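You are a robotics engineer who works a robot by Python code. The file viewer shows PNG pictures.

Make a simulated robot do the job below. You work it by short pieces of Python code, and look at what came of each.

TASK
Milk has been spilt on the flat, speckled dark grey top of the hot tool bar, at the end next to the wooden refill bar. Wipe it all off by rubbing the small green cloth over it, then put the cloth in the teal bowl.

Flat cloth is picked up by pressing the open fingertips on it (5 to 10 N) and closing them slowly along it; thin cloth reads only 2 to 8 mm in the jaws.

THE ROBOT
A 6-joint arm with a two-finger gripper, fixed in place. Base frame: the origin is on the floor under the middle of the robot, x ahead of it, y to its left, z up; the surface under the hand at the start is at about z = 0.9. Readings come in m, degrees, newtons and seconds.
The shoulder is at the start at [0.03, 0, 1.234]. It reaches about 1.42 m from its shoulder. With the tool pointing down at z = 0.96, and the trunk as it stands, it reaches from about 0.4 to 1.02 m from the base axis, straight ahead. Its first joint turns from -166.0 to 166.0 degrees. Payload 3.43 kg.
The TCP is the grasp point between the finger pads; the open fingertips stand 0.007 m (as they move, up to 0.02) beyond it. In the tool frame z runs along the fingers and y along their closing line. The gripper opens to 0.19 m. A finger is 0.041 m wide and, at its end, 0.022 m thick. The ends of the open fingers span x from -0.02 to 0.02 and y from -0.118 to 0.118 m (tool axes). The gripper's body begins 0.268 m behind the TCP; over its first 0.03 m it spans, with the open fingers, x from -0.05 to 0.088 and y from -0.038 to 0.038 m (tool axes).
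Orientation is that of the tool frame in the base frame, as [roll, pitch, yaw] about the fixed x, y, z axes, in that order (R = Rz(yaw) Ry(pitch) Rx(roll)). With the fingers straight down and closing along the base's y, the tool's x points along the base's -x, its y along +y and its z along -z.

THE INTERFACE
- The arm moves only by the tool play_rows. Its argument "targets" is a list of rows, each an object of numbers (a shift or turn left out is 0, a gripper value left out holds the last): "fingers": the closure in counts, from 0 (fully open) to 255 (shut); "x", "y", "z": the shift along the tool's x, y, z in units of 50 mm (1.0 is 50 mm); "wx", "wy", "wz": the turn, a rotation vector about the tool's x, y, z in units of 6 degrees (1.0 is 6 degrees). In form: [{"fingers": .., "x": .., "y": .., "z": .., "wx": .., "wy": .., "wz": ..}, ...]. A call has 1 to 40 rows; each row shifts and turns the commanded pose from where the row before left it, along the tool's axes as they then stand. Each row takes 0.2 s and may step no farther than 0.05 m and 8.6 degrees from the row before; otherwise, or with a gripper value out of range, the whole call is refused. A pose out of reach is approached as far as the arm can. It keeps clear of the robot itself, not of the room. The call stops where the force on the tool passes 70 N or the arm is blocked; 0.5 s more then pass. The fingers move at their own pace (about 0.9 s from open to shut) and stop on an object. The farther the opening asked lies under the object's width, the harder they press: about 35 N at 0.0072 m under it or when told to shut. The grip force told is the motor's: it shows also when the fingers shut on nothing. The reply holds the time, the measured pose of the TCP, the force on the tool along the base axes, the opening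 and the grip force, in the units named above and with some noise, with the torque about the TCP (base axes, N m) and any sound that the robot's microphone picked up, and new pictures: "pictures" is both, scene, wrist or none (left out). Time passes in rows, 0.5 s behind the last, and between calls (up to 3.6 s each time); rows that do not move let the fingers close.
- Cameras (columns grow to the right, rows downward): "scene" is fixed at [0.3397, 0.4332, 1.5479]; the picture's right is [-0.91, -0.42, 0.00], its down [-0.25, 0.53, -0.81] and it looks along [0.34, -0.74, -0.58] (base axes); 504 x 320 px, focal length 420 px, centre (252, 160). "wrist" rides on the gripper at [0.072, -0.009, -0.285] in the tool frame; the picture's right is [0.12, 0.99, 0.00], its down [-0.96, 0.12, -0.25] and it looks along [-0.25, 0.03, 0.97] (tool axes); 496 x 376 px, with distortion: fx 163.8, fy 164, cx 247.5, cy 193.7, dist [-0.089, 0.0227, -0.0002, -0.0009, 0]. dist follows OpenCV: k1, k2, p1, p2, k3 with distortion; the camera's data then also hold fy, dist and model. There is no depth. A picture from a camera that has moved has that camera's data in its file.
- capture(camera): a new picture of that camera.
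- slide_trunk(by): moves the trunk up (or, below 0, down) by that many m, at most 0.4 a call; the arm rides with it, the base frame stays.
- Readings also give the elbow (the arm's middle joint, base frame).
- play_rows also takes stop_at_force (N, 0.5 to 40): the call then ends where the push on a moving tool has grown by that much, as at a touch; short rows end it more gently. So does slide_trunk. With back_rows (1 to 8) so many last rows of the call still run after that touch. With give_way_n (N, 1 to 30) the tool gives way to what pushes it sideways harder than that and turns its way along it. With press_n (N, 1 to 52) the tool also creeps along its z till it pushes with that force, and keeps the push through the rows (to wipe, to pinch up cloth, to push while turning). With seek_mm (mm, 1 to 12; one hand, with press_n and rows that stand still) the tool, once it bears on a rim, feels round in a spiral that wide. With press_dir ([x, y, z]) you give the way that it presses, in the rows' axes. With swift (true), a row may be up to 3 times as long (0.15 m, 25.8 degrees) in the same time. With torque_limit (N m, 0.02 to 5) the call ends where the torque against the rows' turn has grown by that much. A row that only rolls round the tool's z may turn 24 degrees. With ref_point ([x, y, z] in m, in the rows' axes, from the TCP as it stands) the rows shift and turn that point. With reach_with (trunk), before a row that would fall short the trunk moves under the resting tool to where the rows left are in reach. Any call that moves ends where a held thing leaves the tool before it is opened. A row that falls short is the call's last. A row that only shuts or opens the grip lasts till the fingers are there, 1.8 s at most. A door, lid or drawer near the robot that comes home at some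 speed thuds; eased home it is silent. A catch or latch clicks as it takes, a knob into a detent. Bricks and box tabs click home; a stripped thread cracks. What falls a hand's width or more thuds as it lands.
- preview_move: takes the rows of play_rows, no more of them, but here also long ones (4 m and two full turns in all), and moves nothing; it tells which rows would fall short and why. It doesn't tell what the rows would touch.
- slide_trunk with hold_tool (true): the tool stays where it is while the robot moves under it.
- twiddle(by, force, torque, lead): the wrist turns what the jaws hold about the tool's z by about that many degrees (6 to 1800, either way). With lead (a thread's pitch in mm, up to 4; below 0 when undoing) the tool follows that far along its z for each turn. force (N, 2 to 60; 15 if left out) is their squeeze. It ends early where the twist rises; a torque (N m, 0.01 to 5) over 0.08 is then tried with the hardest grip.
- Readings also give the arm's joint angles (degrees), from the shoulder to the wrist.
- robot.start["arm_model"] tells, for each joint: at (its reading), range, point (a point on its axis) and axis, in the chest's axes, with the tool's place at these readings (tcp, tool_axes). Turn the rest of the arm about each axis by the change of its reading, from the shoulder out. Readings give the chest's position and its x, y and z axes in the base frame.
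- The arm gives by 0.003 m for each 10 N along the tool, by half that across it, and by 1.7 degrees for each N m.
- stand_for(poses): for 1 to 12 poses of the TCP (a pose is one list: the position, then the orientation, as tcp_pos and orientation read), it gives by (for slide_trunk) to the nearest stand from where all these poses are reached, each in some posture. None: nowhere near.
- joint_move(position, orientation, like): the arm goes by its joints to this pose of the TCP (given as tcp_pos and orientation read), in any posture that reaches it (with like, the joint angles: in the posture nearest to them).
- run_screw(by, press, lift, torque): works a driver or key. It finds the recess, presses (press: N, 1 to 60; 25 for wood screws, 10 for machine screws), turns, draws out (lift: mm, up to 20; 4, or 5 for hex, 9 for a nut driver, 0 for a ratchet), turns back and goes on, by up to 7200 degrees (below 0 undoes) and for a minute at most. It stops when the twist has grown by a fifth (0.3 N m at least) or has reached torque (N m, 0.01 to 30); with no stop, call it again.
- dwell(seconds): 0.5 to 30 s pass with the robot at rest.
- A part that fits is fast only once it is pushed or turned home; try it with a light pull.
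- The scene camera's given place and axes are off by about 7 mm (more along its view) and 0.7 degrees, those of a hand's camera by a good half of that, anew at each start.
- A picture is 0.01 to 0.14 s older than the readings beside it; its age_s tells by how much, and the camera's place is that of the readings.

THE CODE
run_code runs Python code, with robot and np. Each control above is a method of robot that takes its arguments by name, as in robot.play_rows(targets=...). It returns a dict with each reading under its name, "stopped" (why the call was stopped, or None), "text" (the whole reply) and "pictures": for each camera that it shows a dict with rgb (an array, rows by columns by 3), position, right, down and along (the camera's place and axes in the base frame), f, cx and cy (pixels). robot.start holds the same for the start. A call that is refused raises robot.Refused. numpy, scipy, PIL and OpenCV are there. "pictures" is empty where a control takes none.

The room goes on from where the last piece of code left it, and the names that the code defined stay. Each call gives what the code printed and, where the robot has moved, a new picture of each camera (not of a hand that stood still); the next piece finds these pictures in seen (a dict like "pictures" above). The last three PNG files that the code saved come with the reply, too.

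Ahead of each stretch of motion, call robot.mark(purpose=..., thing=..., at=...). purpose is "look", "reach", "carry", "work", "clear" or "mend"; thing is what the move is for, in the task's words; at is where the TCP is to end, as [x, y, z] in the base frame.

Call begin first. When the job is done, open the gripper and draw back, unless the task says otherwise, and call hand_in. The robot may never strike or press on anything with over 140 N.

Request:
begin()

```text
The code runs in /workdir/runs/start0.
clock: 0.0
tcp_pos: [0.5918, -0.4688, 1.238]
orientation: [179.9, 0.0, 180.0]
force: [1.5, -0.2, 0.0]
moment: [-0.02, -0.03, 0.0]
gripper_width: 0.1899
grasp_force: 0.0
joint angles: [39.9, 27.5, 0.0, 77.0, 0.0, 75.5, -39.9]
elbow: [0.2611, -0.1938, 1.716]
trunk travel left (down, up): [-0.211, 0.229]
chest position: [0.0017, 0.0002, 1.233]
chest axes: [[1.0, -0.0001, -0.0007], [0.0001, 1.0, 0.0001], [0.0007, -0.0001, 1.0]]
at 0 s; pictures: scene, wrist
```

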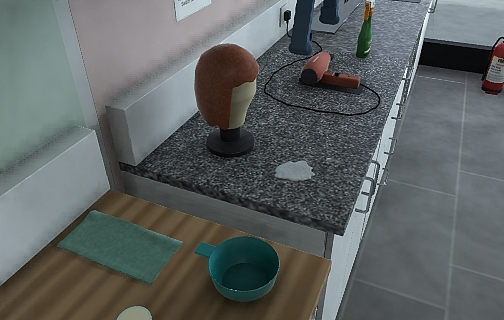

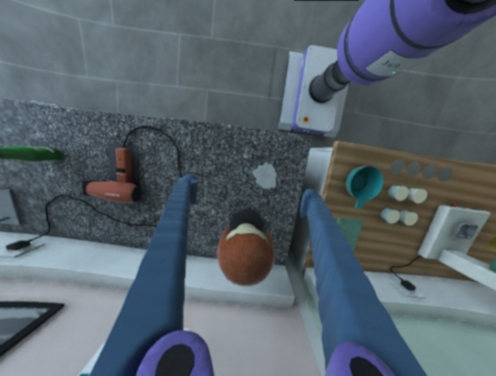

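```python
from PIL import Image
import cv2
s=robot.start
print(s.keys())
for k,v in s['pictures'].items():
    print(k,{a:b for a,b in v.items() if a!='rgb'})
    im=Image.fromarray(v['rgb']); im.resize((im.width*3,im.height*3),Image.LANCZOS).save(f'{k}0.png')
print(s['arm_model'])
```

```text
dict_keys(['stopped', 'text', 'clock', 'tcp_pos', 'orientation', 'force', 'moment', 'gripper_width', 'grasp_force', 'joint angles', 'elbow', 'trunk travel left (down, up)', 'chest position', 'chest axes', 'pictures', 'arm_model'])
scene {'position': array([0.3397, 0.4332, 1.5479]), 'right': array([-0.907 , -0.4212,  0.    ]), 'down': array([-0.2452,  0.5279, -0.8132]), 'along': array([ 0.3425, -0.7375, -0.582 ]), 'f': 420.5, 'cx': 252.0, 'cy': 160.0, 'age_s': 0.067}
wrist {'position': array([ 0.5192, -0.4775,  1.5217]), 'right': array([-1.182e-01,  9.930e-01,  4.000e-04]), 'down': array([0.9625, 0.1145, 0.2458]), 'along': array([ 0.2441,  0.0294, -0.9694]), 'f': 163.8, 'cx': 247.5, 'cy': 193.7, 'fy': 164.0, 'dist': array([-0.089 ,  0.0227, -0.0002, -0.0009,  0.    ]), 'model': 'radial', 'age_s': 0.026}
{'at': [39.9, 27.54, 0.0, 76.96, 0.0, 75.5, -39.9], 'range': [[-164.0, 164.0], [-84.0, 118.0], [0.0, 0.0], [2.0, 147.0], [-164.0, 164.0], [-115.0, 115.0], [-172.0, 172.0]], 'point': [[0.0293, 0.0001, -0.1765], [0.0291, 0.0001, 0.0015], [0.0897, -0.0506, 0.1532], [0.2616, -0.1945, 0.4863], [0.3724, -0.2872, 0.4955], [0.5897, -0.4688, 0.4225], [0.5897, -0.4688, 0.3525]], 'axis': [[0.0007, -0.0001, -1.0], [0.6414, 0.7672, 0.0004], [0.0, 0.0, 0.0], [0.6414, 0.7672, 0.0004], [0.7429, -0.621, -0.2498], [0.6414, 0.7672, 0.0003], [0.0007, -0.0001, -1.0]], 'slides': [False, False, False, False, False, False, False], 'tcp': [0.5899, -0.4688, 0.0075], 'tool_axes': [[-1.0, 0.0, -0.0007], [0.0,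 1.0, -0.0001], [0.0007, -0.0001, -1.0]]}
at 0 s; pictures: scene0.png, wrist0.png
```

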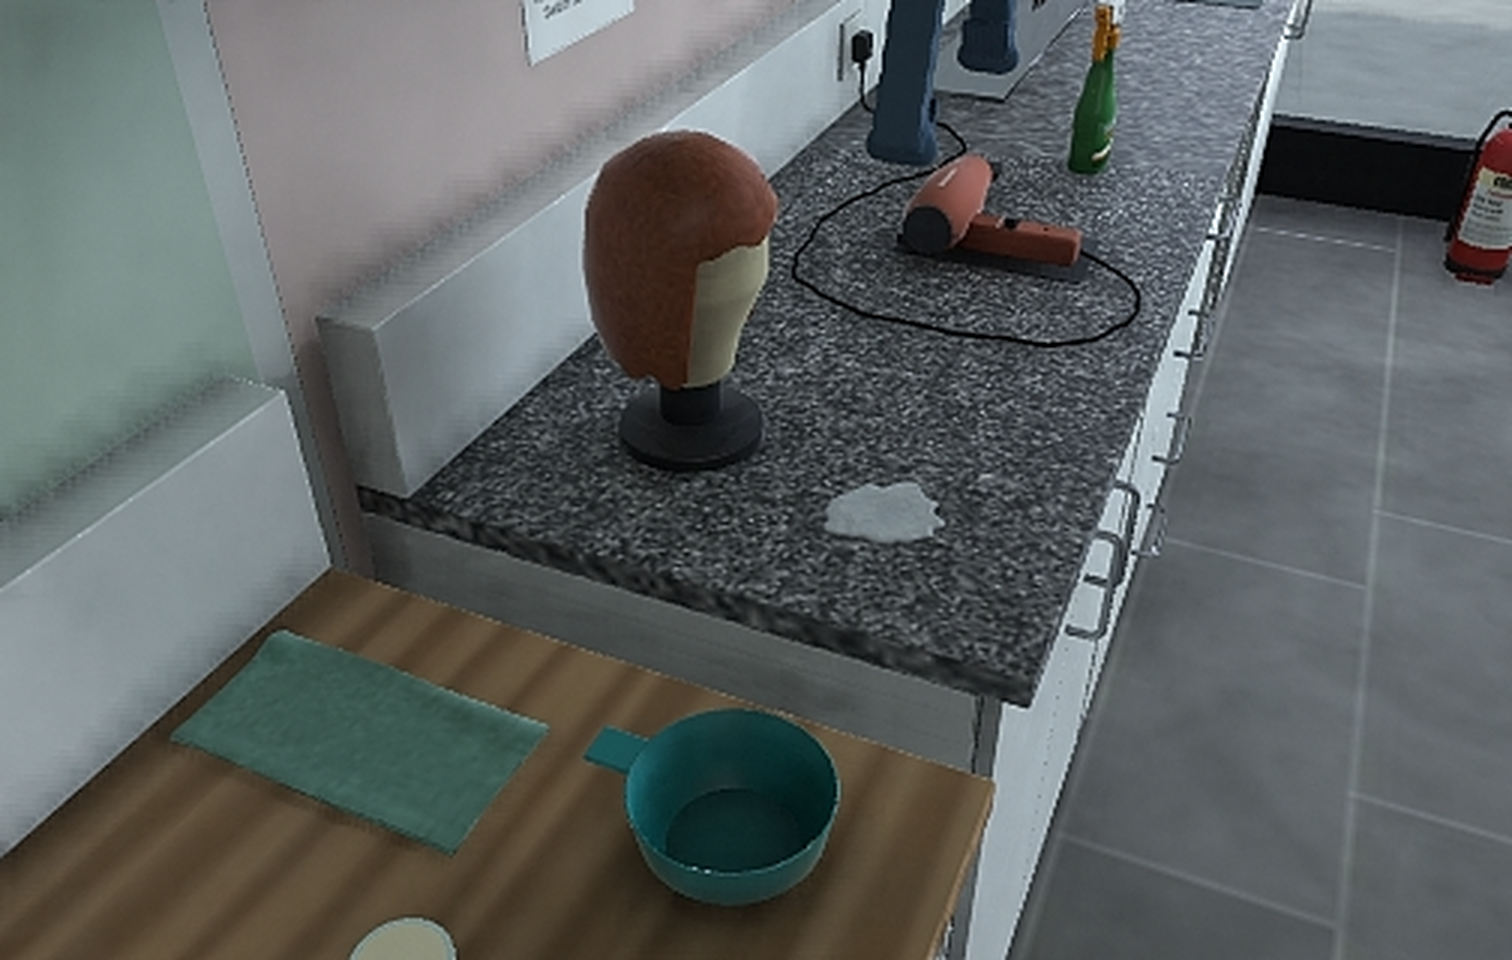

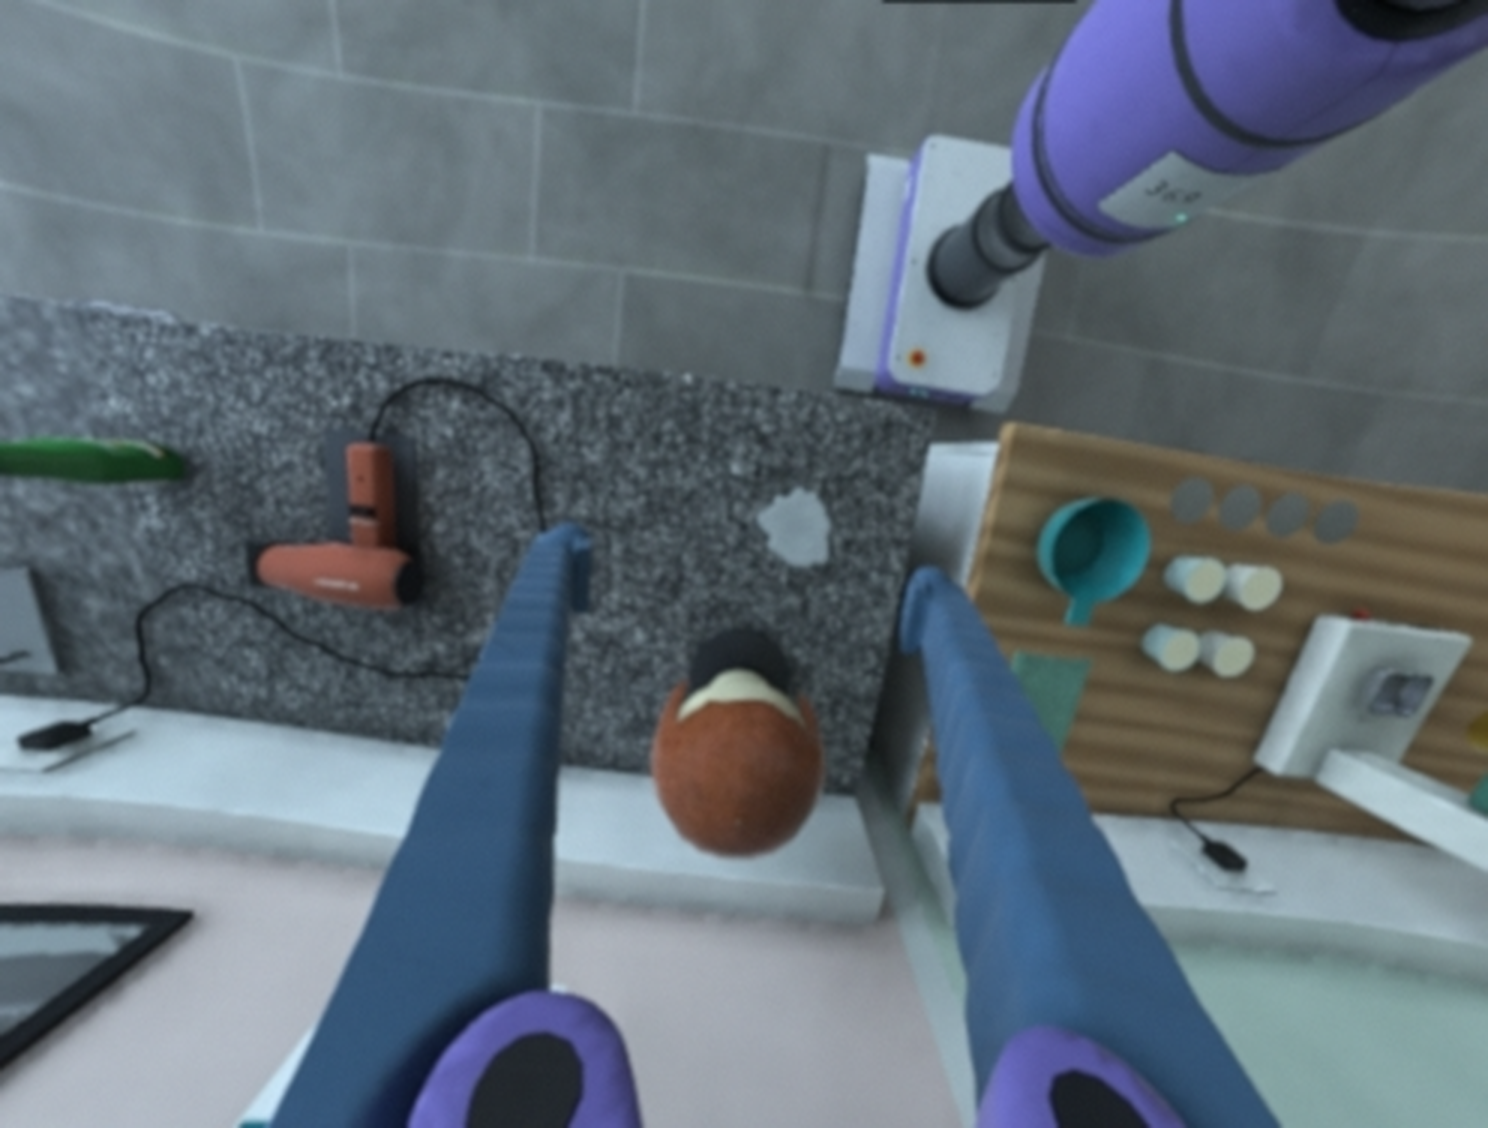

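```python
def ray(p,u,v):
    if 'dist' in p:
        K=np.array([[p['f'],0,p['cx']],[0,p['fy'],p['cy']],[0,0,1]])
        xy=cv2.undistortPointsIter(np.array([[[u,v]]],float),K,np.array(p['dist'],float),None,None,(3,100,1e-9))[0,0]
    else: xy=((u-p['cx'])/p['f'],(v-p['cy'])/p['f'])
    d=p['along']+xy[0]*p['right']+xy[1]*p['down']
    return np.array(p['position']),d/np.linalg.norm(d)
def onz(p,u,v,z):
    o,d=ray(p,u,v); return o+d*(z-o[2])/d[2]
def tri(rs):
    A=np.zeros((3,3));b=np.zeros(3)
    for o,d in rs:
        M=np.eye(3)-np.outer(d,d);A+=M;b+=M@o
    x=np.linalg.solve(A,b)
    return x,[np.linalg.norm(np.cross(x-o,d)) for o,d in rs]
def proj(p,X):
    X=np.atleast_2d(np.array(X,float))-p['position']
    c=np.stack([X@p['right'],X@p['down'],X@p['along']],1)
    K=np.array([[p['f'],0,p['cx']],[0,p.get('fy',p['f']),p['cy']],[0,0,1]])
    return cv2.projectPoints(c,np.zeros(3),np.zeros(3),K,np.array(p.get('dist',np.zeros(5)),float))[0][:,0]
np.set_printoptions(precision=4,suppress=True)
S0=s['pictures']['scene'];W0=s['pictures']['wrist']
f3=lambda a:((a[0]+.5)/3-.5,(a[1]+.5)/3-.5)
pairs={'milk':((884,512),(797,527)),'wood corner':((992,782),(1004,423)),'cloth near -y':((549,727),(1014,653)),'cloth near +y':((453,852),(1091,659)),'handle end':((595,744),(1076,623)),'bowl rim c':((732,790),(1094,549)),'granite corner':((1036,680),(935,405)),'cup':((403,950),(1178,649)),'dryer back':((928,230),(408,580)),'head top':((685,140),(738,790))}
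for k,(a,b) in pairs.items():
    print(k,*tri([ray(S0,*f3(a)),ray(W0,*f3(b))]))
```

```text
milk [ 0.6009 -0.3981  0.8955] [np.float64(0.004389547405285238), np.float64(0.004389547405284999)]
wood corner [ 0.4353 -0.1539  0.8881] [np.float64(0.0022317373968993976), np.float64(0.002231737396899428)]
cloth near -y [ 0.7339 -0.0669  0.8928] [np.float64(0.0010486540042285036), np.float64(0.0010486540042283646)]
cloth near +y [0.7299 0.0509 0.895 ] [np.float64(0.001243839918696948), np.float64(0.0012438399186968526)]
handle end [ 0.6675 -0.0271  0.9446] [np.float64(0.0003669332985598385), np.float64(0.00036693329856014905)]
bowl rim c [ 0.5714 -0.0305  0.944 ] [np.float64(0.0005321944698112466), np.float64(0.0005321944698112111)]
granite corner [ 0.4301 -0.2509  0.8988] [np.float64(0.004066486882145), np.float64(0.004066486882145036)]
cup [0.6899 0.1405 0.9361] [np.float64(0.0002058981036044531), np.float64(0.00020589810360458264)]
dryer back [ 0.7253 -0.8885  0.9299] [np.float64(0.008482050399316854), np.float64(0.008482050399316848)]
head top [ 0.8031 -0.4474  1.1689] [np.float64(0.011973771877079596), np.float64(0.011973771877079549)]
at 0 s; pictures: none, as the robot has not moved
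```

```python
def ortho(p,z,x0,x1,y0,y1,res=0.001,grid=0.05):
    xs=np.arange(x0,x1,res);ys=np.arange(y0,y1,res)
    X,Y=np.meshgrid(xs,ys,indexing='ij')
    uv=proj(p,np.stack([X.ravel(),Y.ravel(),np.full(X.size,z)],1)).reshape(X.shape+(2,)).astype(np.float32)
    im=cv2.remap(np.ascontiguousarray(p['rgb']),uv[...,0],uv[...,1],cv2.INTER_CUBIC)
    if grid:
        o=im.copy()
        for x in np.arange(np.ceil(x0/grid)*grid,x1,grid):
            r=int(round((x-x0)/res));cv2.line(o,(0,r),(im.shape[1],r),(255,255,0),1);cv2.putText(im,f'{x:.2f}',(0,r-2),0,0.4,(255,255,0));cv2.putText(o,f'{x:.2f}',(0,r-2),0,0.4,(255,255,0))
        for y in np.arange(np.ceil(y0/grid)*grid,y1,grid):
            c=int(round((y-y0)/res));cv2.line(o,(c,0),(c,im.shape[0]),(255,255,0),1);cv2.putText(im,f'{y:.2f}',(c+2,12),0,0.4,(255,255,0));cv2.putText(o,f'{y:.2f}',(c+2,12),0,0.4,(255,255,0))
        im=cv2.addWeighted(im,.75,o,.25,0)
    return im
Image.fromarray(ortho(S0,0.897,0.35,1.15,-0.75,0.35)).save('a.png')
Image.fromarray(ortho(W0,0.897,0.35,1.15,-0.75,0.35)).save('b.png')
for a in [(549,727),(453,852),(171,738),(276,629)]: print(onz(S0,*f3(a),0.897))
im=Image.fromarray(S0['rgb']).crop((40,190,300,320));im.resize((im.width*6,im.height*6),Image.BICUBIC).save('c.png')
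```

```text
[ 0.7301 -0.0635  0.897 ]
[0.7273 0.0521 0.897 ]
[0.9612 0.0551 0.897 ]
[ 0.9735 -0.0616  0.897 ]
at 0 s; pictures: a.png, b.png, c.png
```

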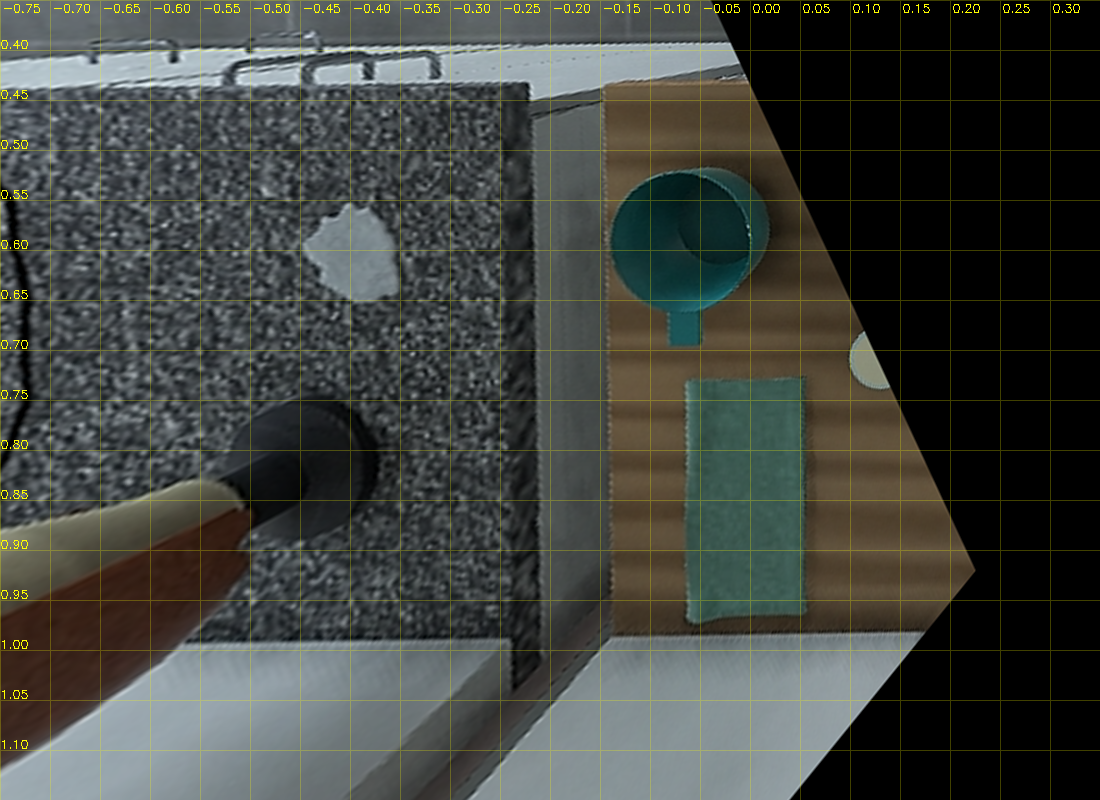

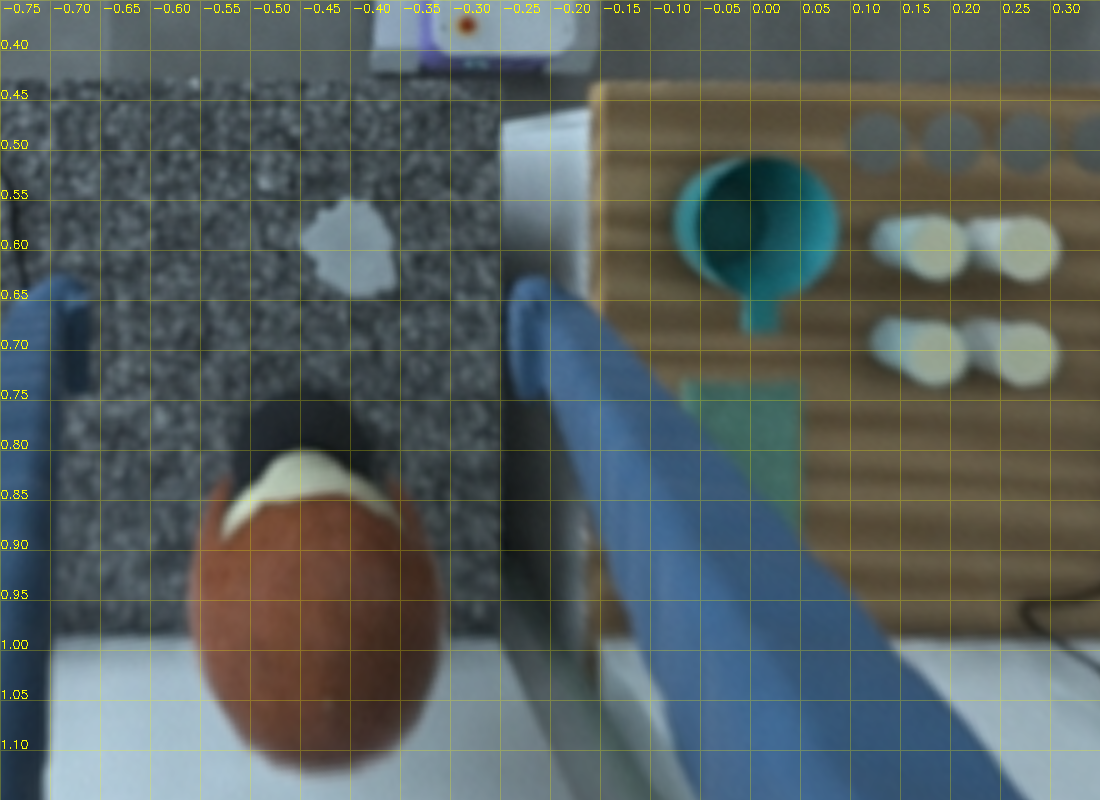

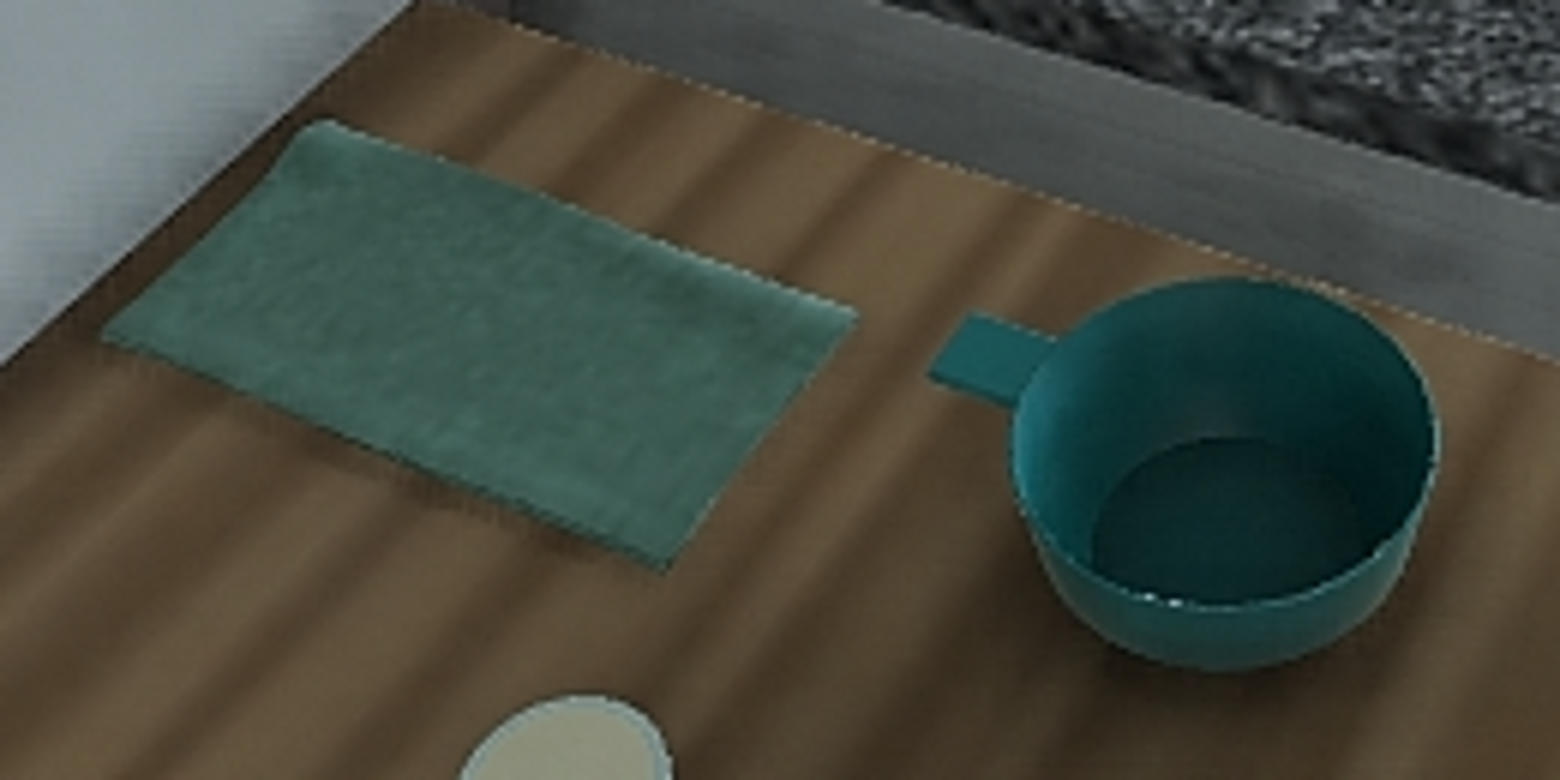

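```python
from scipy.spatial.transform import Rotation as Ro, Slerp
last=robot.start
def Rof(o): return Ro.from_euler('xyz',o,degrees=True)
def mkrows(P,Rs,F=None,p0=None,R0=None):
    p=np.array(last['tcp_pos'] if p0 is None else p0,float);R=Rof(last['orientation']) if R0 is None else R0
    rows=[]
    for i,q in enumerate(P):
        Rn=Rs[i] if isinstance(Rs,list) else Rs
        d=R.inv().apply(np.array(q)-p)/0.05;w=np.degrees((R.inv()*Rn).as_rotvec())/6
        r=dict(x=float(d[0]),y=float(d[1]),z=float(d[2]),wx=float(w[0]),wy=float(w[1]),wz=float(w[2]))
        if F is not None: r['fingers']=int(round(F[i]))
        rows.append(r);p=np.array(q,float);R=Rn
    return rows
def bez(C,n,ramp=0.25):
    C=np.array(C,float);t=np.linspace(0,1,500)[:,None,None];B=np.repeat(C[None],500,0)
    while B.shape[1]>1: B=B[:,:-1]*(1-t)+B[:,1:]*t
    B=B[:,0];L=np.r_[0,np.cumsum(np.linalg.norm(np.diff(B,axis=0),axis=1))]
    u=(np.arange(n)+.5)/n;v=np.minimum(1,np.minimum(u,1-u)/ramp);sv=np.cumsum(v)/v.sum()
    return np.stack([np.interp(sv*L[-1],L,B[:,k]) for k in range(3)],1),sv
def play(rows,**k):
    global last
    last=robot.play_rows(targets=rows,**k);print(last['text']);return last
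def show(pics=None,sc=3):
    for k in ('scene','wrist'):
        v=robot.capture(camera=k)['pictures'][k] if pics is None else pics[k]
        globals()['cur_'+k]=v
        im=Image.fromarray(v['rgb']); im.resize((im.width*sc,im.height*sc),Image.LANCZOS).save(f'{k}.png')
RG=Rof([180,0,-90])
p0=np.array(last['tcp_pos']);goal=np.array([0.847,-0.006,0.96])
P,sv=bez([p0,[0.60,-0.22,1.25],[0.847,-0.006,1.19],goal],20)
sl=Slerp([0,1],Ro.concatenate([Rof(last['orientation']),RG]))
rows=mkrows(P,[sl(min(1,x)) for x in sv],F=np.minimum(1,sv*1.6)*115)
print(robot.preview_move(targets=rows)['text'])
print(robot.stand_for(poses=[[0.847,-0.006,0.9,180,0,-90],[0.6,-0.4,0.9,180,0,-90],[0.54,-0.33,0.9,180,0,-90],[0.571,-0.03,0.93,180,0,-90],[0.571,-0.03,1.12,180,0,-90]])['text'])
print(P, np.linalg.norm(np.diff(P,axis=0),axis=1).max())
```

```text
every row is in reach
by: 0.0
[[ 0.592  -0.4643  1.2382]
 [ 0.5928 -0.4508  1.2387]
 [ 0.5952 -0.4284  1.2393]
 [ 0.6005 -0.3972  1.2394]
 [ 0.6105 -0.3579  1.2381]
 [ 0.6252 -0.3154  1.2348]
 [ 0.6431 -0.2743  1.2294]
 [ 0.6635 -0.2348  1.2216]
 [ 0.686  -0.1971  1.2112]
 [ 0.71   -0.1613  1.1978]
 [ 0.7349 -0.1277  1.181 ]
 [ 0.7601 -0.0966  1.1602]
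 [ 0.7846 -0.0686  1.1347]
 [ 0.8071 -0.0445  1.104 ]
 [ 0.826  -0.0255  1.0677]
 [ 0.8384 -0.0138  1.0309]
 [ 0.8443 -0.0084  1.0004]
 [ 0.8465 -0.0065  0.978 ]
 [ 0.847  -0.006   0.9645]
 [ 0.847  -0.006   0.96  ]] 0.045120035907336896
at 0 s; pictures: scene, wrist
```

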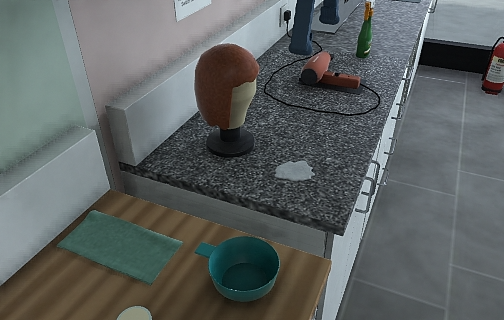

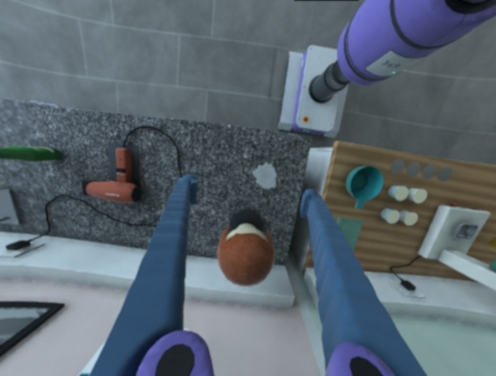

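```python
goal=np.array([0.847,-0.006,0.95])
P,sv=bez([p0,[0.60,-0.22,1.24],[0.82,-0.006,1.10],goal],19)
rows=mkrows(P,[sl(min(1,x)) for x in sv],F=np.minimum(1,sv*1.6)*115)
print(np.linalg.norm(np.diff(P,axis=0),axis=1).max(), np.linalg.norm(P[:,:2]-[0.81,-0.445],axis=1).min())
robot.mark(purpose='reach',thing='small green cloth',at=[0.847,-0.006,0.915])
play(rows);show()
```

```text
0.04586416076649304 0.21554803679695175
clock: 3.1
tcp_pos: [0.7464, -0.0996, 1.1119]
orientation: [179.7, -1.0, -120.6]
force: [0.5, 0.6, -0.9]
moment: [0.0, -0.01, 0.01]
gripper_width: 0.1047
grasp_force: 0.1
joint angles: [7.5, 30.8, 0.0, 88.6, -0.8, 61.2, -66.5]
elbow: [0.3597, -0.0475, 1.7011]
joints allow a turn about the tool's z of: [240.0, -100.0]
the wrist leant on something, up to 27 N
trunk travel left (down, up): [-0.211, 0.229]
chest position: [0.0015, 0.0003, 1.233]
chest axes: [[1.0, -0.0001, -0.0004], [0.0001, 1.0, 0.0], [0.0004, 0.0, 1.0]]
stops so far: 1
stopped in row 14: the arm was blocked; the commanded pose is now the measured one
at 3 s; pictures: scene, wrist, scene.png, wrist.png
```

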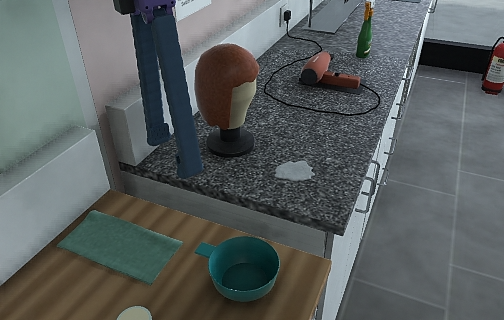

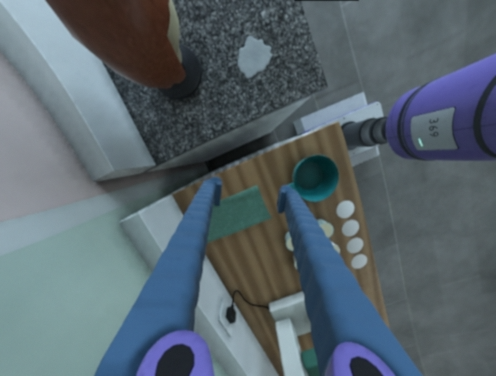

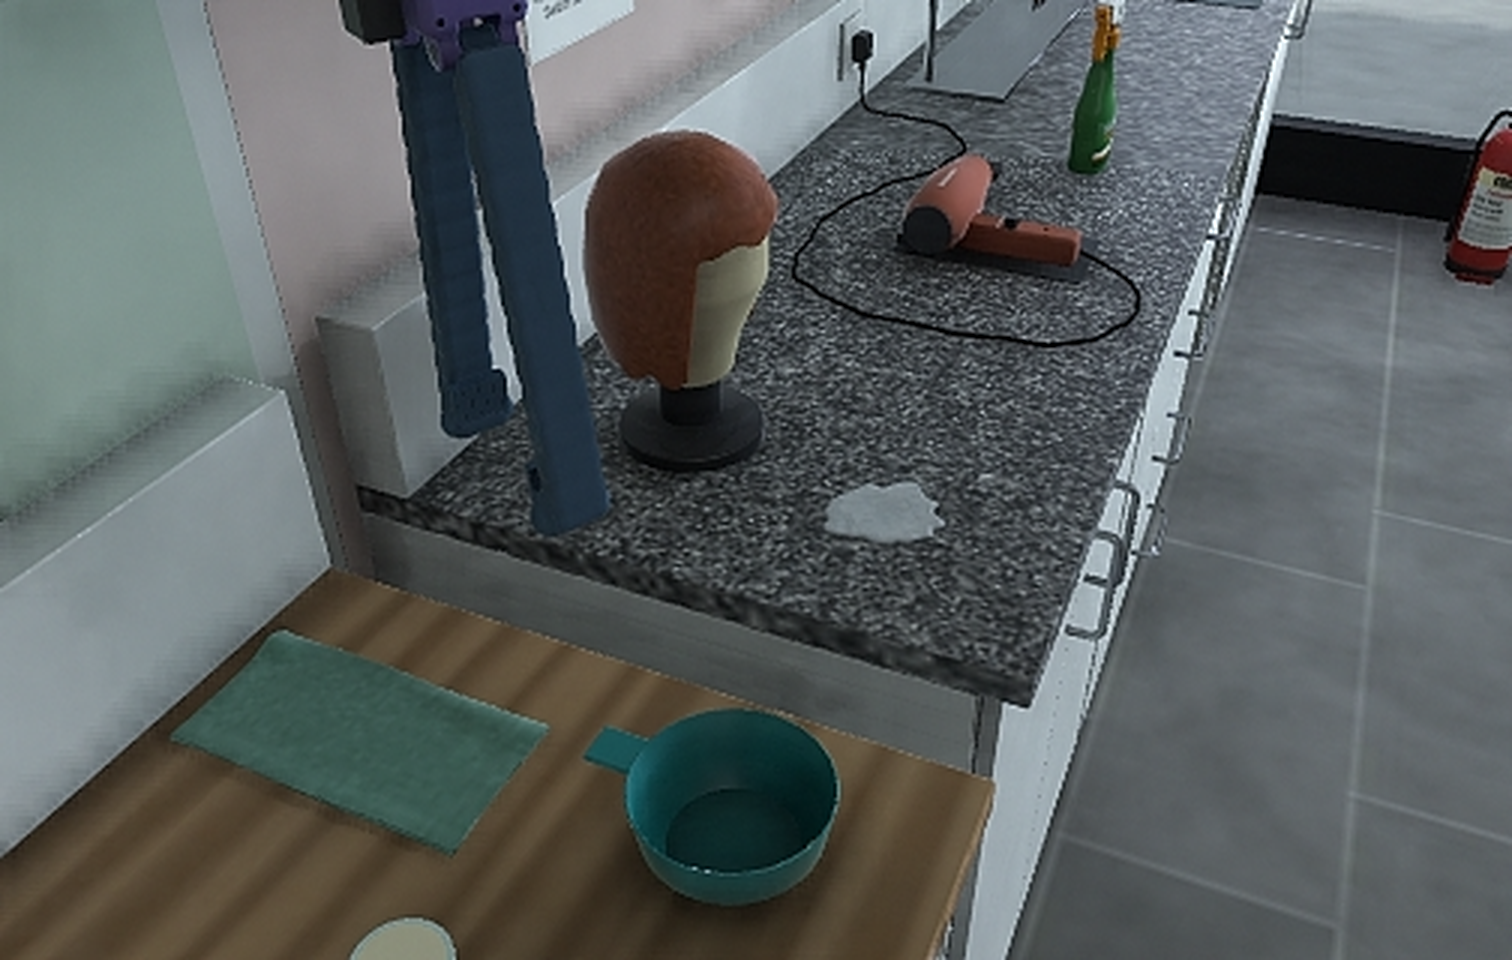

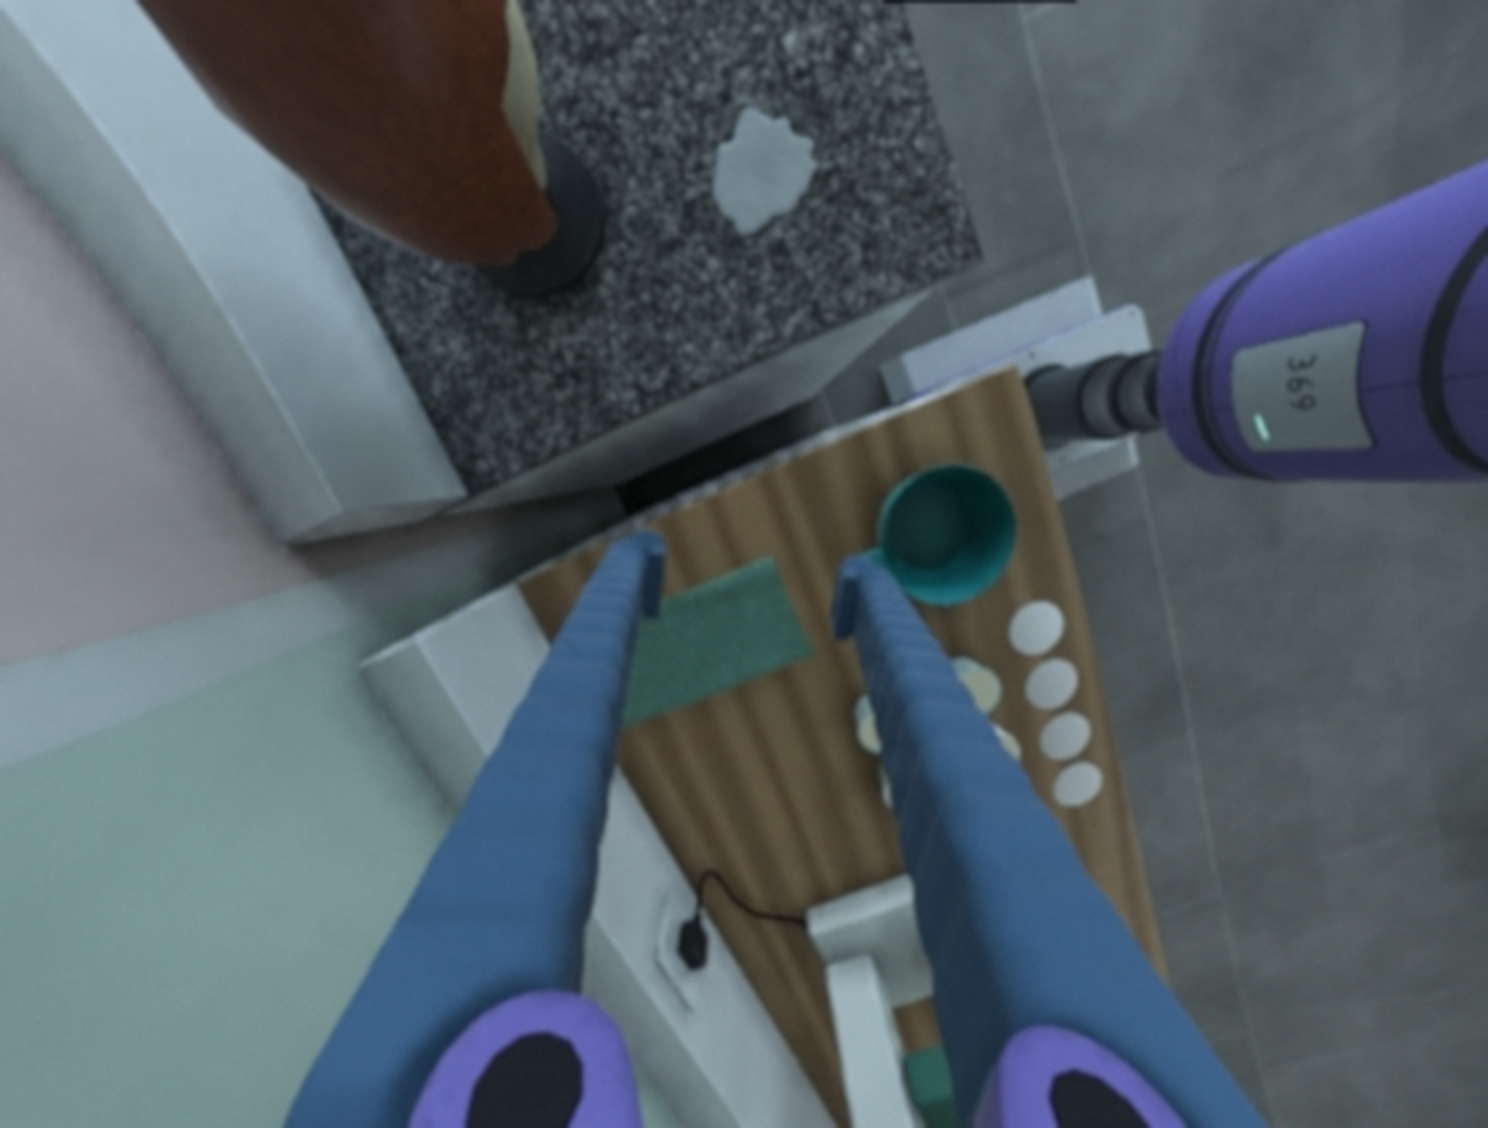

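```python
for i in range(9,15): print(i+1,P[i],-180+90*sv[i])
am=robot.start['arm_model']
def fk(q,chest):
    pts=[np.array(p,float) for p in am['point']]+[np.array(am['tcp'])];ax=[np.array(a,float) for a in am['axis']]
    for i in range(7):
        if np.linalg.norm(ax[i])<.5: continue
        R=Ro.from_rotvec(ax[i]/np.linalg.norm(ax[i])*np.radians(q[i]-am['at'][i]))
        for j in range(i+1,8):
            pts[j]=pts[i]+R.apply(pts[j]-pts[i])
            if j<7: ax[j]=R.apply(ax[j])
    return np.array(pts)+chest
print(fk(last['joint angles'],last['chest position']))
def avg(cam,n=6):
    ps=[robot.capture(camera=cam)['pictures'][cam] for _ in range(n)]
    p=dict(ps[-1]);p['rgb']=np.mean([q['rgb'] for q in ps],0).round().astype(np.uint8);return p
S1=avg('scene');W1=avg('wrist')
for n,p in (('a',S1),('b',W1)):
    im=np.clip((p['rgb'].astype(float)-20)*1.6,0,255).astype(np.uint8)
    im=Image.fromarray(im);im.resize((im.width*3,im.height*3),Image.BICUBIC).save(n+'.png')
for uv in [(0,0),(60,0),(120,0),(180,0)]:
    o,d=ray(S1,*uv);print(uv,[o+d*(x-o[0])/d[0] for x in (0.75,0.8,0.9,1.04)])
for uv in [(0,0),(0,188),(0,375),(248,375),(495,375)]:
    print(uv,ray(W1,*uv))
for k,(a,b,c) in {'cloth near -y':((549,727),(1014,653),(771,556)),'cloth near +y':((453,852),(1091,659),(814,654)),'wood corner':((992,782),(1004,423),(1018,364)),'granite corner':((1036,680),(935,405),(984,259)),'bowl':((732,790),(1094,549),(947,534)),'milk':((884,512),(797,527),(762,170))}.items():
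    print(k,*tri([ray(S0,*f3(a)),ray(W0,*f3(b)),ray(W1,*f3(c))]))
```

```text
10 [ 0.7047 -0.1552  1.1578] -131.8450184501845
11 [ 0.7282 -0.1223  1.1363] -125.5350553505535
12 [ 0.7524 -0.0918  1.112 ] -119.2250922509225
13 [ 0.7767 -0.0641  1.0846] -112.9151291512915
14 [ 0.8004 -0.04    1.0537] -106.60516605166052
15 [ 0.8211 -0.0215  1.0203] -100.62730627306271
[[ 0.0308  0.0004  1.0565]
 [ 0.0306  0.0004  1.2345]
 [ 0.1174 -0.011   1.3815]
 [ 0.358  -0.0427  1.7013]
 [ 0.4988 -0.0613  1.6731]
 [ 0.7515 -0.0945  1.5297]
 [ 0.7507 -0.0953  1.4597]
 [ 0.7468 -0.0991  1.1148]]
(0, 0) [array([0.75  , 0.1458, 1.4337]), array([0.8   , 0.1108, 1.4198]), array([0.9   , 0.0408, 1.392 ]), array([ 1.04  , -0.0573,  1.353 ])]
(60, 0) [array([0.75  , 0.0731, 1.4163]), array([0.8   , 0.0292, 1.4003]), array([ 0.9   , -0.0586,  1.3682]), array([ 1.04  , -0.1815,  1.3233])]
(120, 0) [array([ 0.75  , -0.0259,  1.3927]), array([ 0.8   , -0.0818,  1.3738]), array([ 0.9   , -0.1937,  1.3359]), array([ 1.04  , -0.3503,  1.283 ])]
(180, 0) [array([ 0.75  , -0.1681,  1.3587]), array([ 0.8   , -0.2414,  1.3356]), array([ 0.9   , -0.3879,  1.2895]), array([ 1.04  , -0.5931,  1.225 ])]
(0, 0) (array([ 0.7199, -0.1621,  1.3974]), array([ 0.4646, -0.6684, -0.5809]))
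(0, 188) (array([ 0.7199, -0.1621,  1.3974]), array([ 0.8174, -0.2458, -0.521 ]))
(0, 375) (array([ 0.7199, -0.1621,  1.3974]), array([ 0.8998,  0.2798, -0.3348]))
(248, 375) (array([ 0.7199, -0.1621,  1.3974]), array([ 0.3547,  0.8246, -0.4406]))
(495, 375) (array([ 0.7199, -0.1621,  1.3974]), array([-0.4101,  0.8541, -0.3199]))
cloth near -y [ 0.7309 -0.0653  0.895 ] [np.float64(0.0005567009145137472), np.float64(0.004143074950102098), np.float64(0.004349086437413503)]
cloth near +y [0.7281 0.0524 0.8971] [np.float64(0.0008632003564165182), np.float64(0.0033587736174719627), np.float64(0.0031556673848244688)]
wood corner [ 0.4322 -0.1488  0.894 ] [np.float64(0.00445947493467355), np.float64(0.007698980064383596), np.float64(0.008973394380246462)]
granite corner [ 0.4295 -0.2488  0.8995] [np.float64(0.00439951297464238), np.float64(0.0044965872781808115), np.float64(0.0028964998848459117)]
bowl [ 0.5694 -0.0287  0.9467] [np.float64(0.0015190083778246748), np.float64(0.0034973742473301396), np.float64(0.00394841071243526)]
milk [ 0.5979 -0.3965  0.8987] [np.float64(0.006669554168411315), np.float64(0.003374143574771843), np.float64(0.004688865954239639)]
at 3 s; pictures: a.png, b.png
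```

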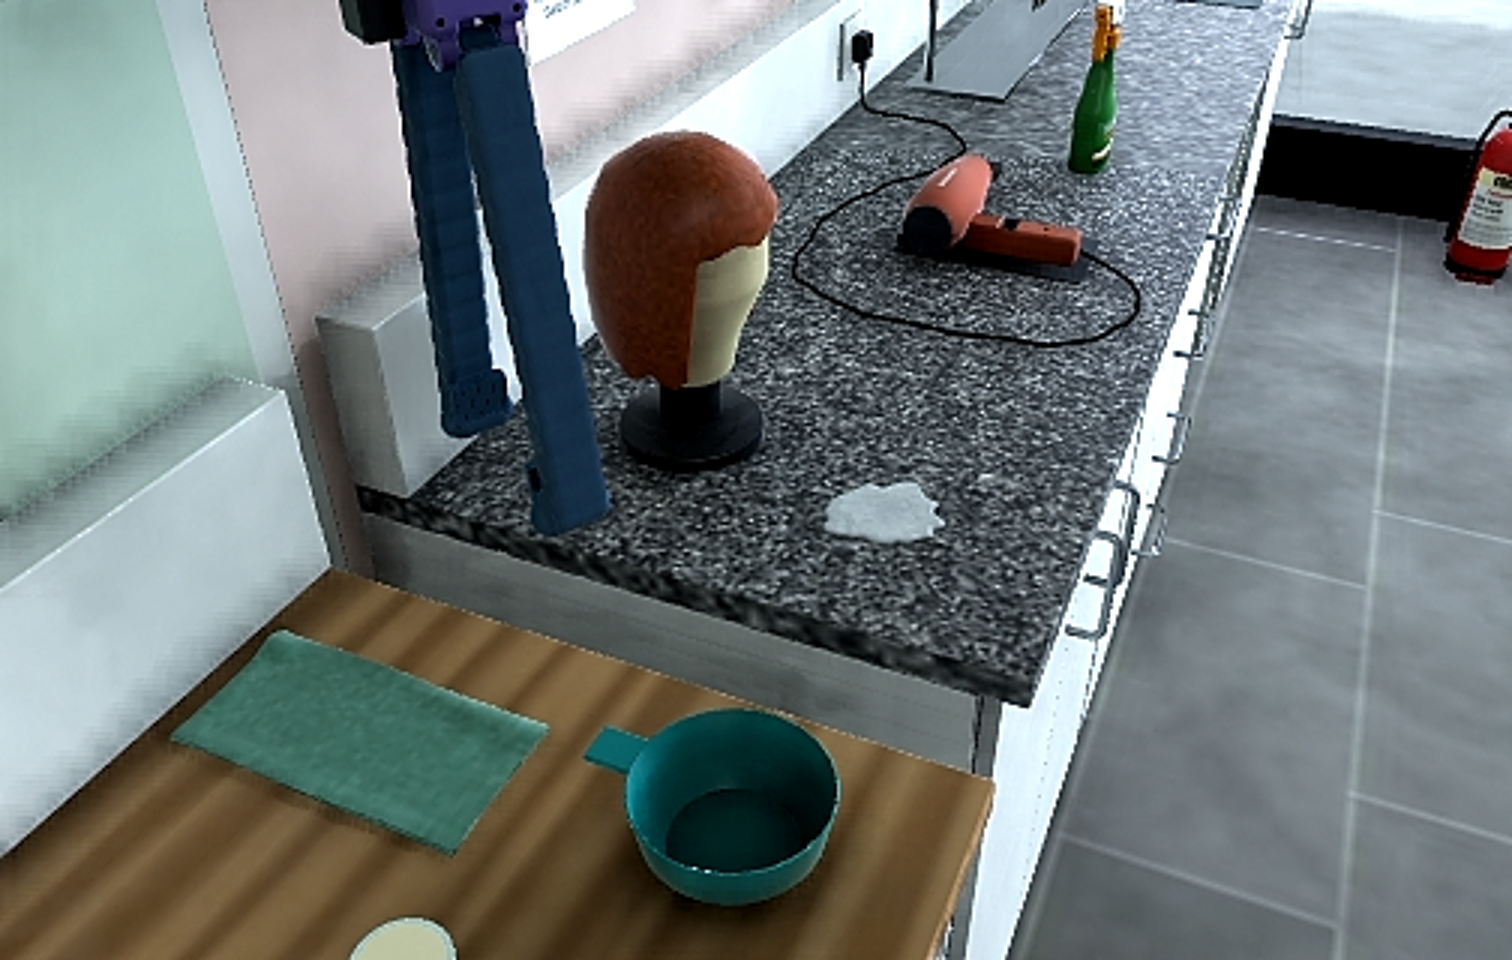

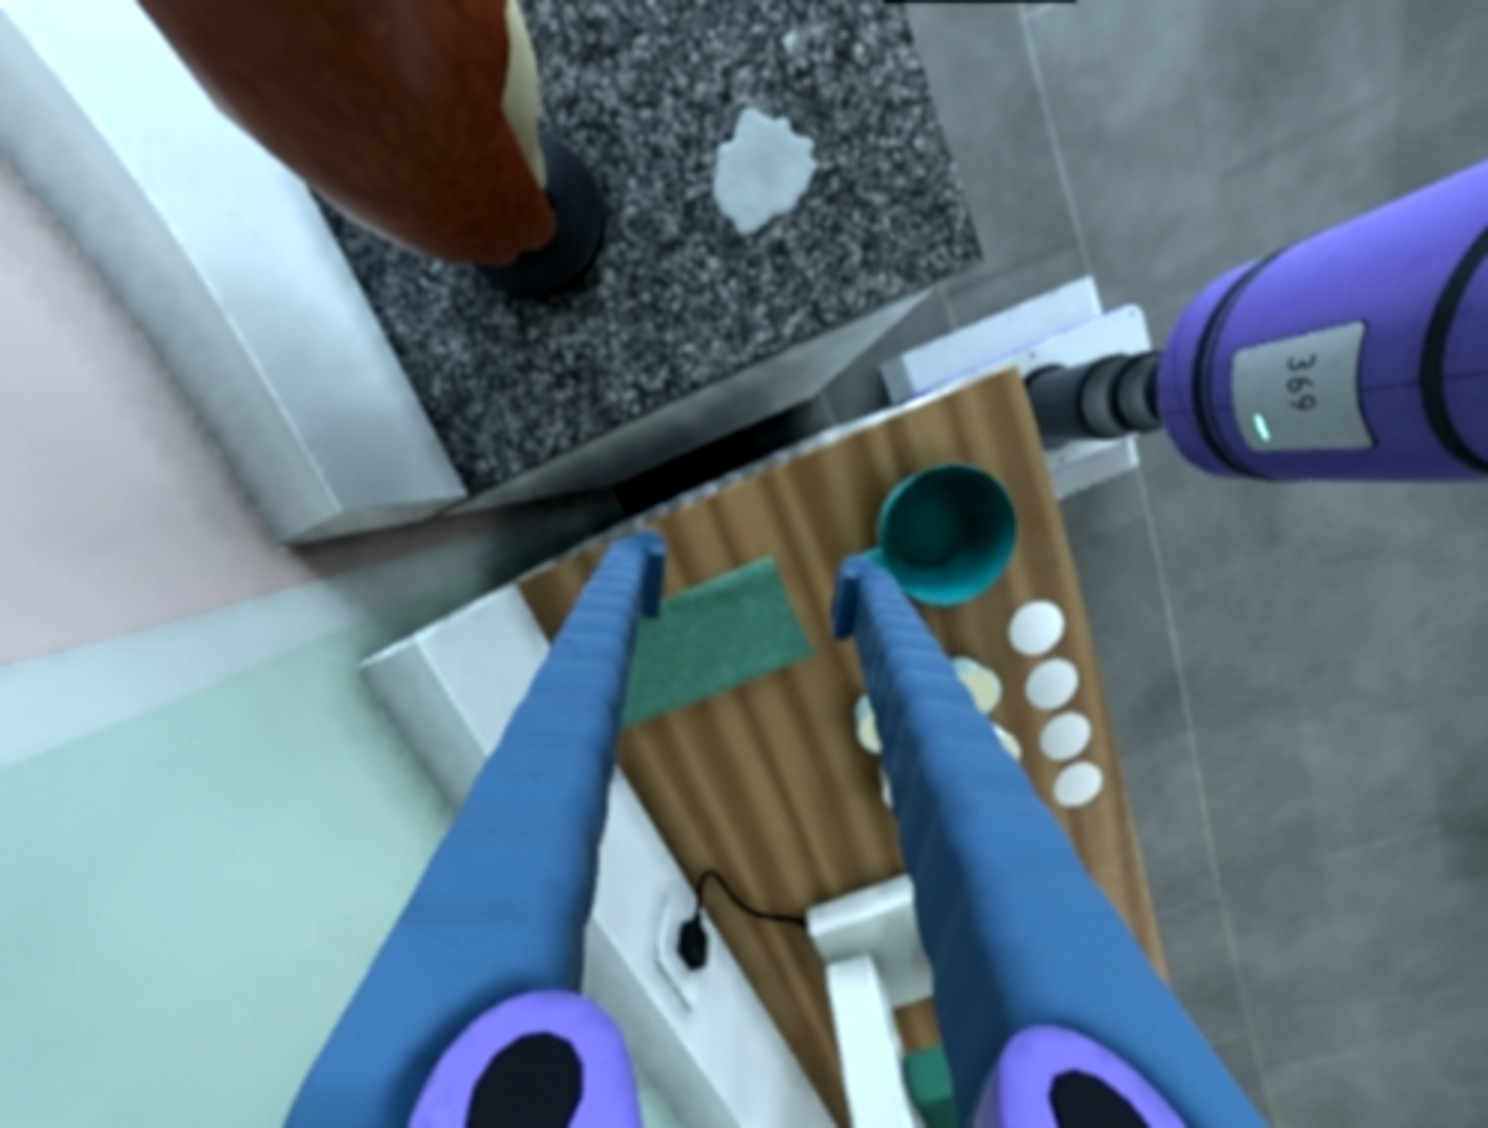

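```python
print(robot.stand_for(poses=[[0.84,-0.006,1.11,180,0,-90],[0.6,-0.4,1.11,180,0,-90],[0.571,-0.03,1.3,180,0,-90]])['text'])
p0=np.array(last['tcp_pos']);g=np.array([0.722,-0.128,1.137])
P,sv=bez([p0,g],6,0.25)
sl=Slerp([0,1],Ro.concatenate([Rof(last['orientation']),RG]))
rows=mkrows(P,[sl(min(1,x)) for x in sv])
robot.mark(purpose='mend',thing='wrist clear of the overhead obstacle, on the way to the small green cloth',at=[0.722,-0.128,0.937])
play(rows)
if last['stopped'] is None and 'leant' not in last['text']:
    last=robot.slide_trunk(by=-0.2);print(last['text'])
show()
```

```text
by: 0.2
clock: 5.5
tcp_pos: [0.7184, -0.129, 1.1383]
orientation: [179.9, 0.0, -90.1]
force: [0.5, -0.8, 0.1]
moment: [-0.03, -0.03, -0.01]
gripper_width: 0.1047
grasp_force: 0.1
joint angles: [10.5, 27.2, 0.0, 91.1, 0.0, 61.7, -100.4]
elbow: [0.3273, -0.0524, 1.72]
joints allow a turn about the tool's z of: [270.0, -70.0]
the wrist leant on something, up to 4 N
trunk travel left (down, up): [-0.211, 0.229]
chest position: [0.0018, 0.0003, 1.233]
chest axes: [[1.0, -0.0001, -0.0007], [0.0001, 1.0, 0.0], [0.0007, 0.0, 1.0]]
stops so far: 1
at 6 s; pictures: scene, wrist, scene.png, wrist.png
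```

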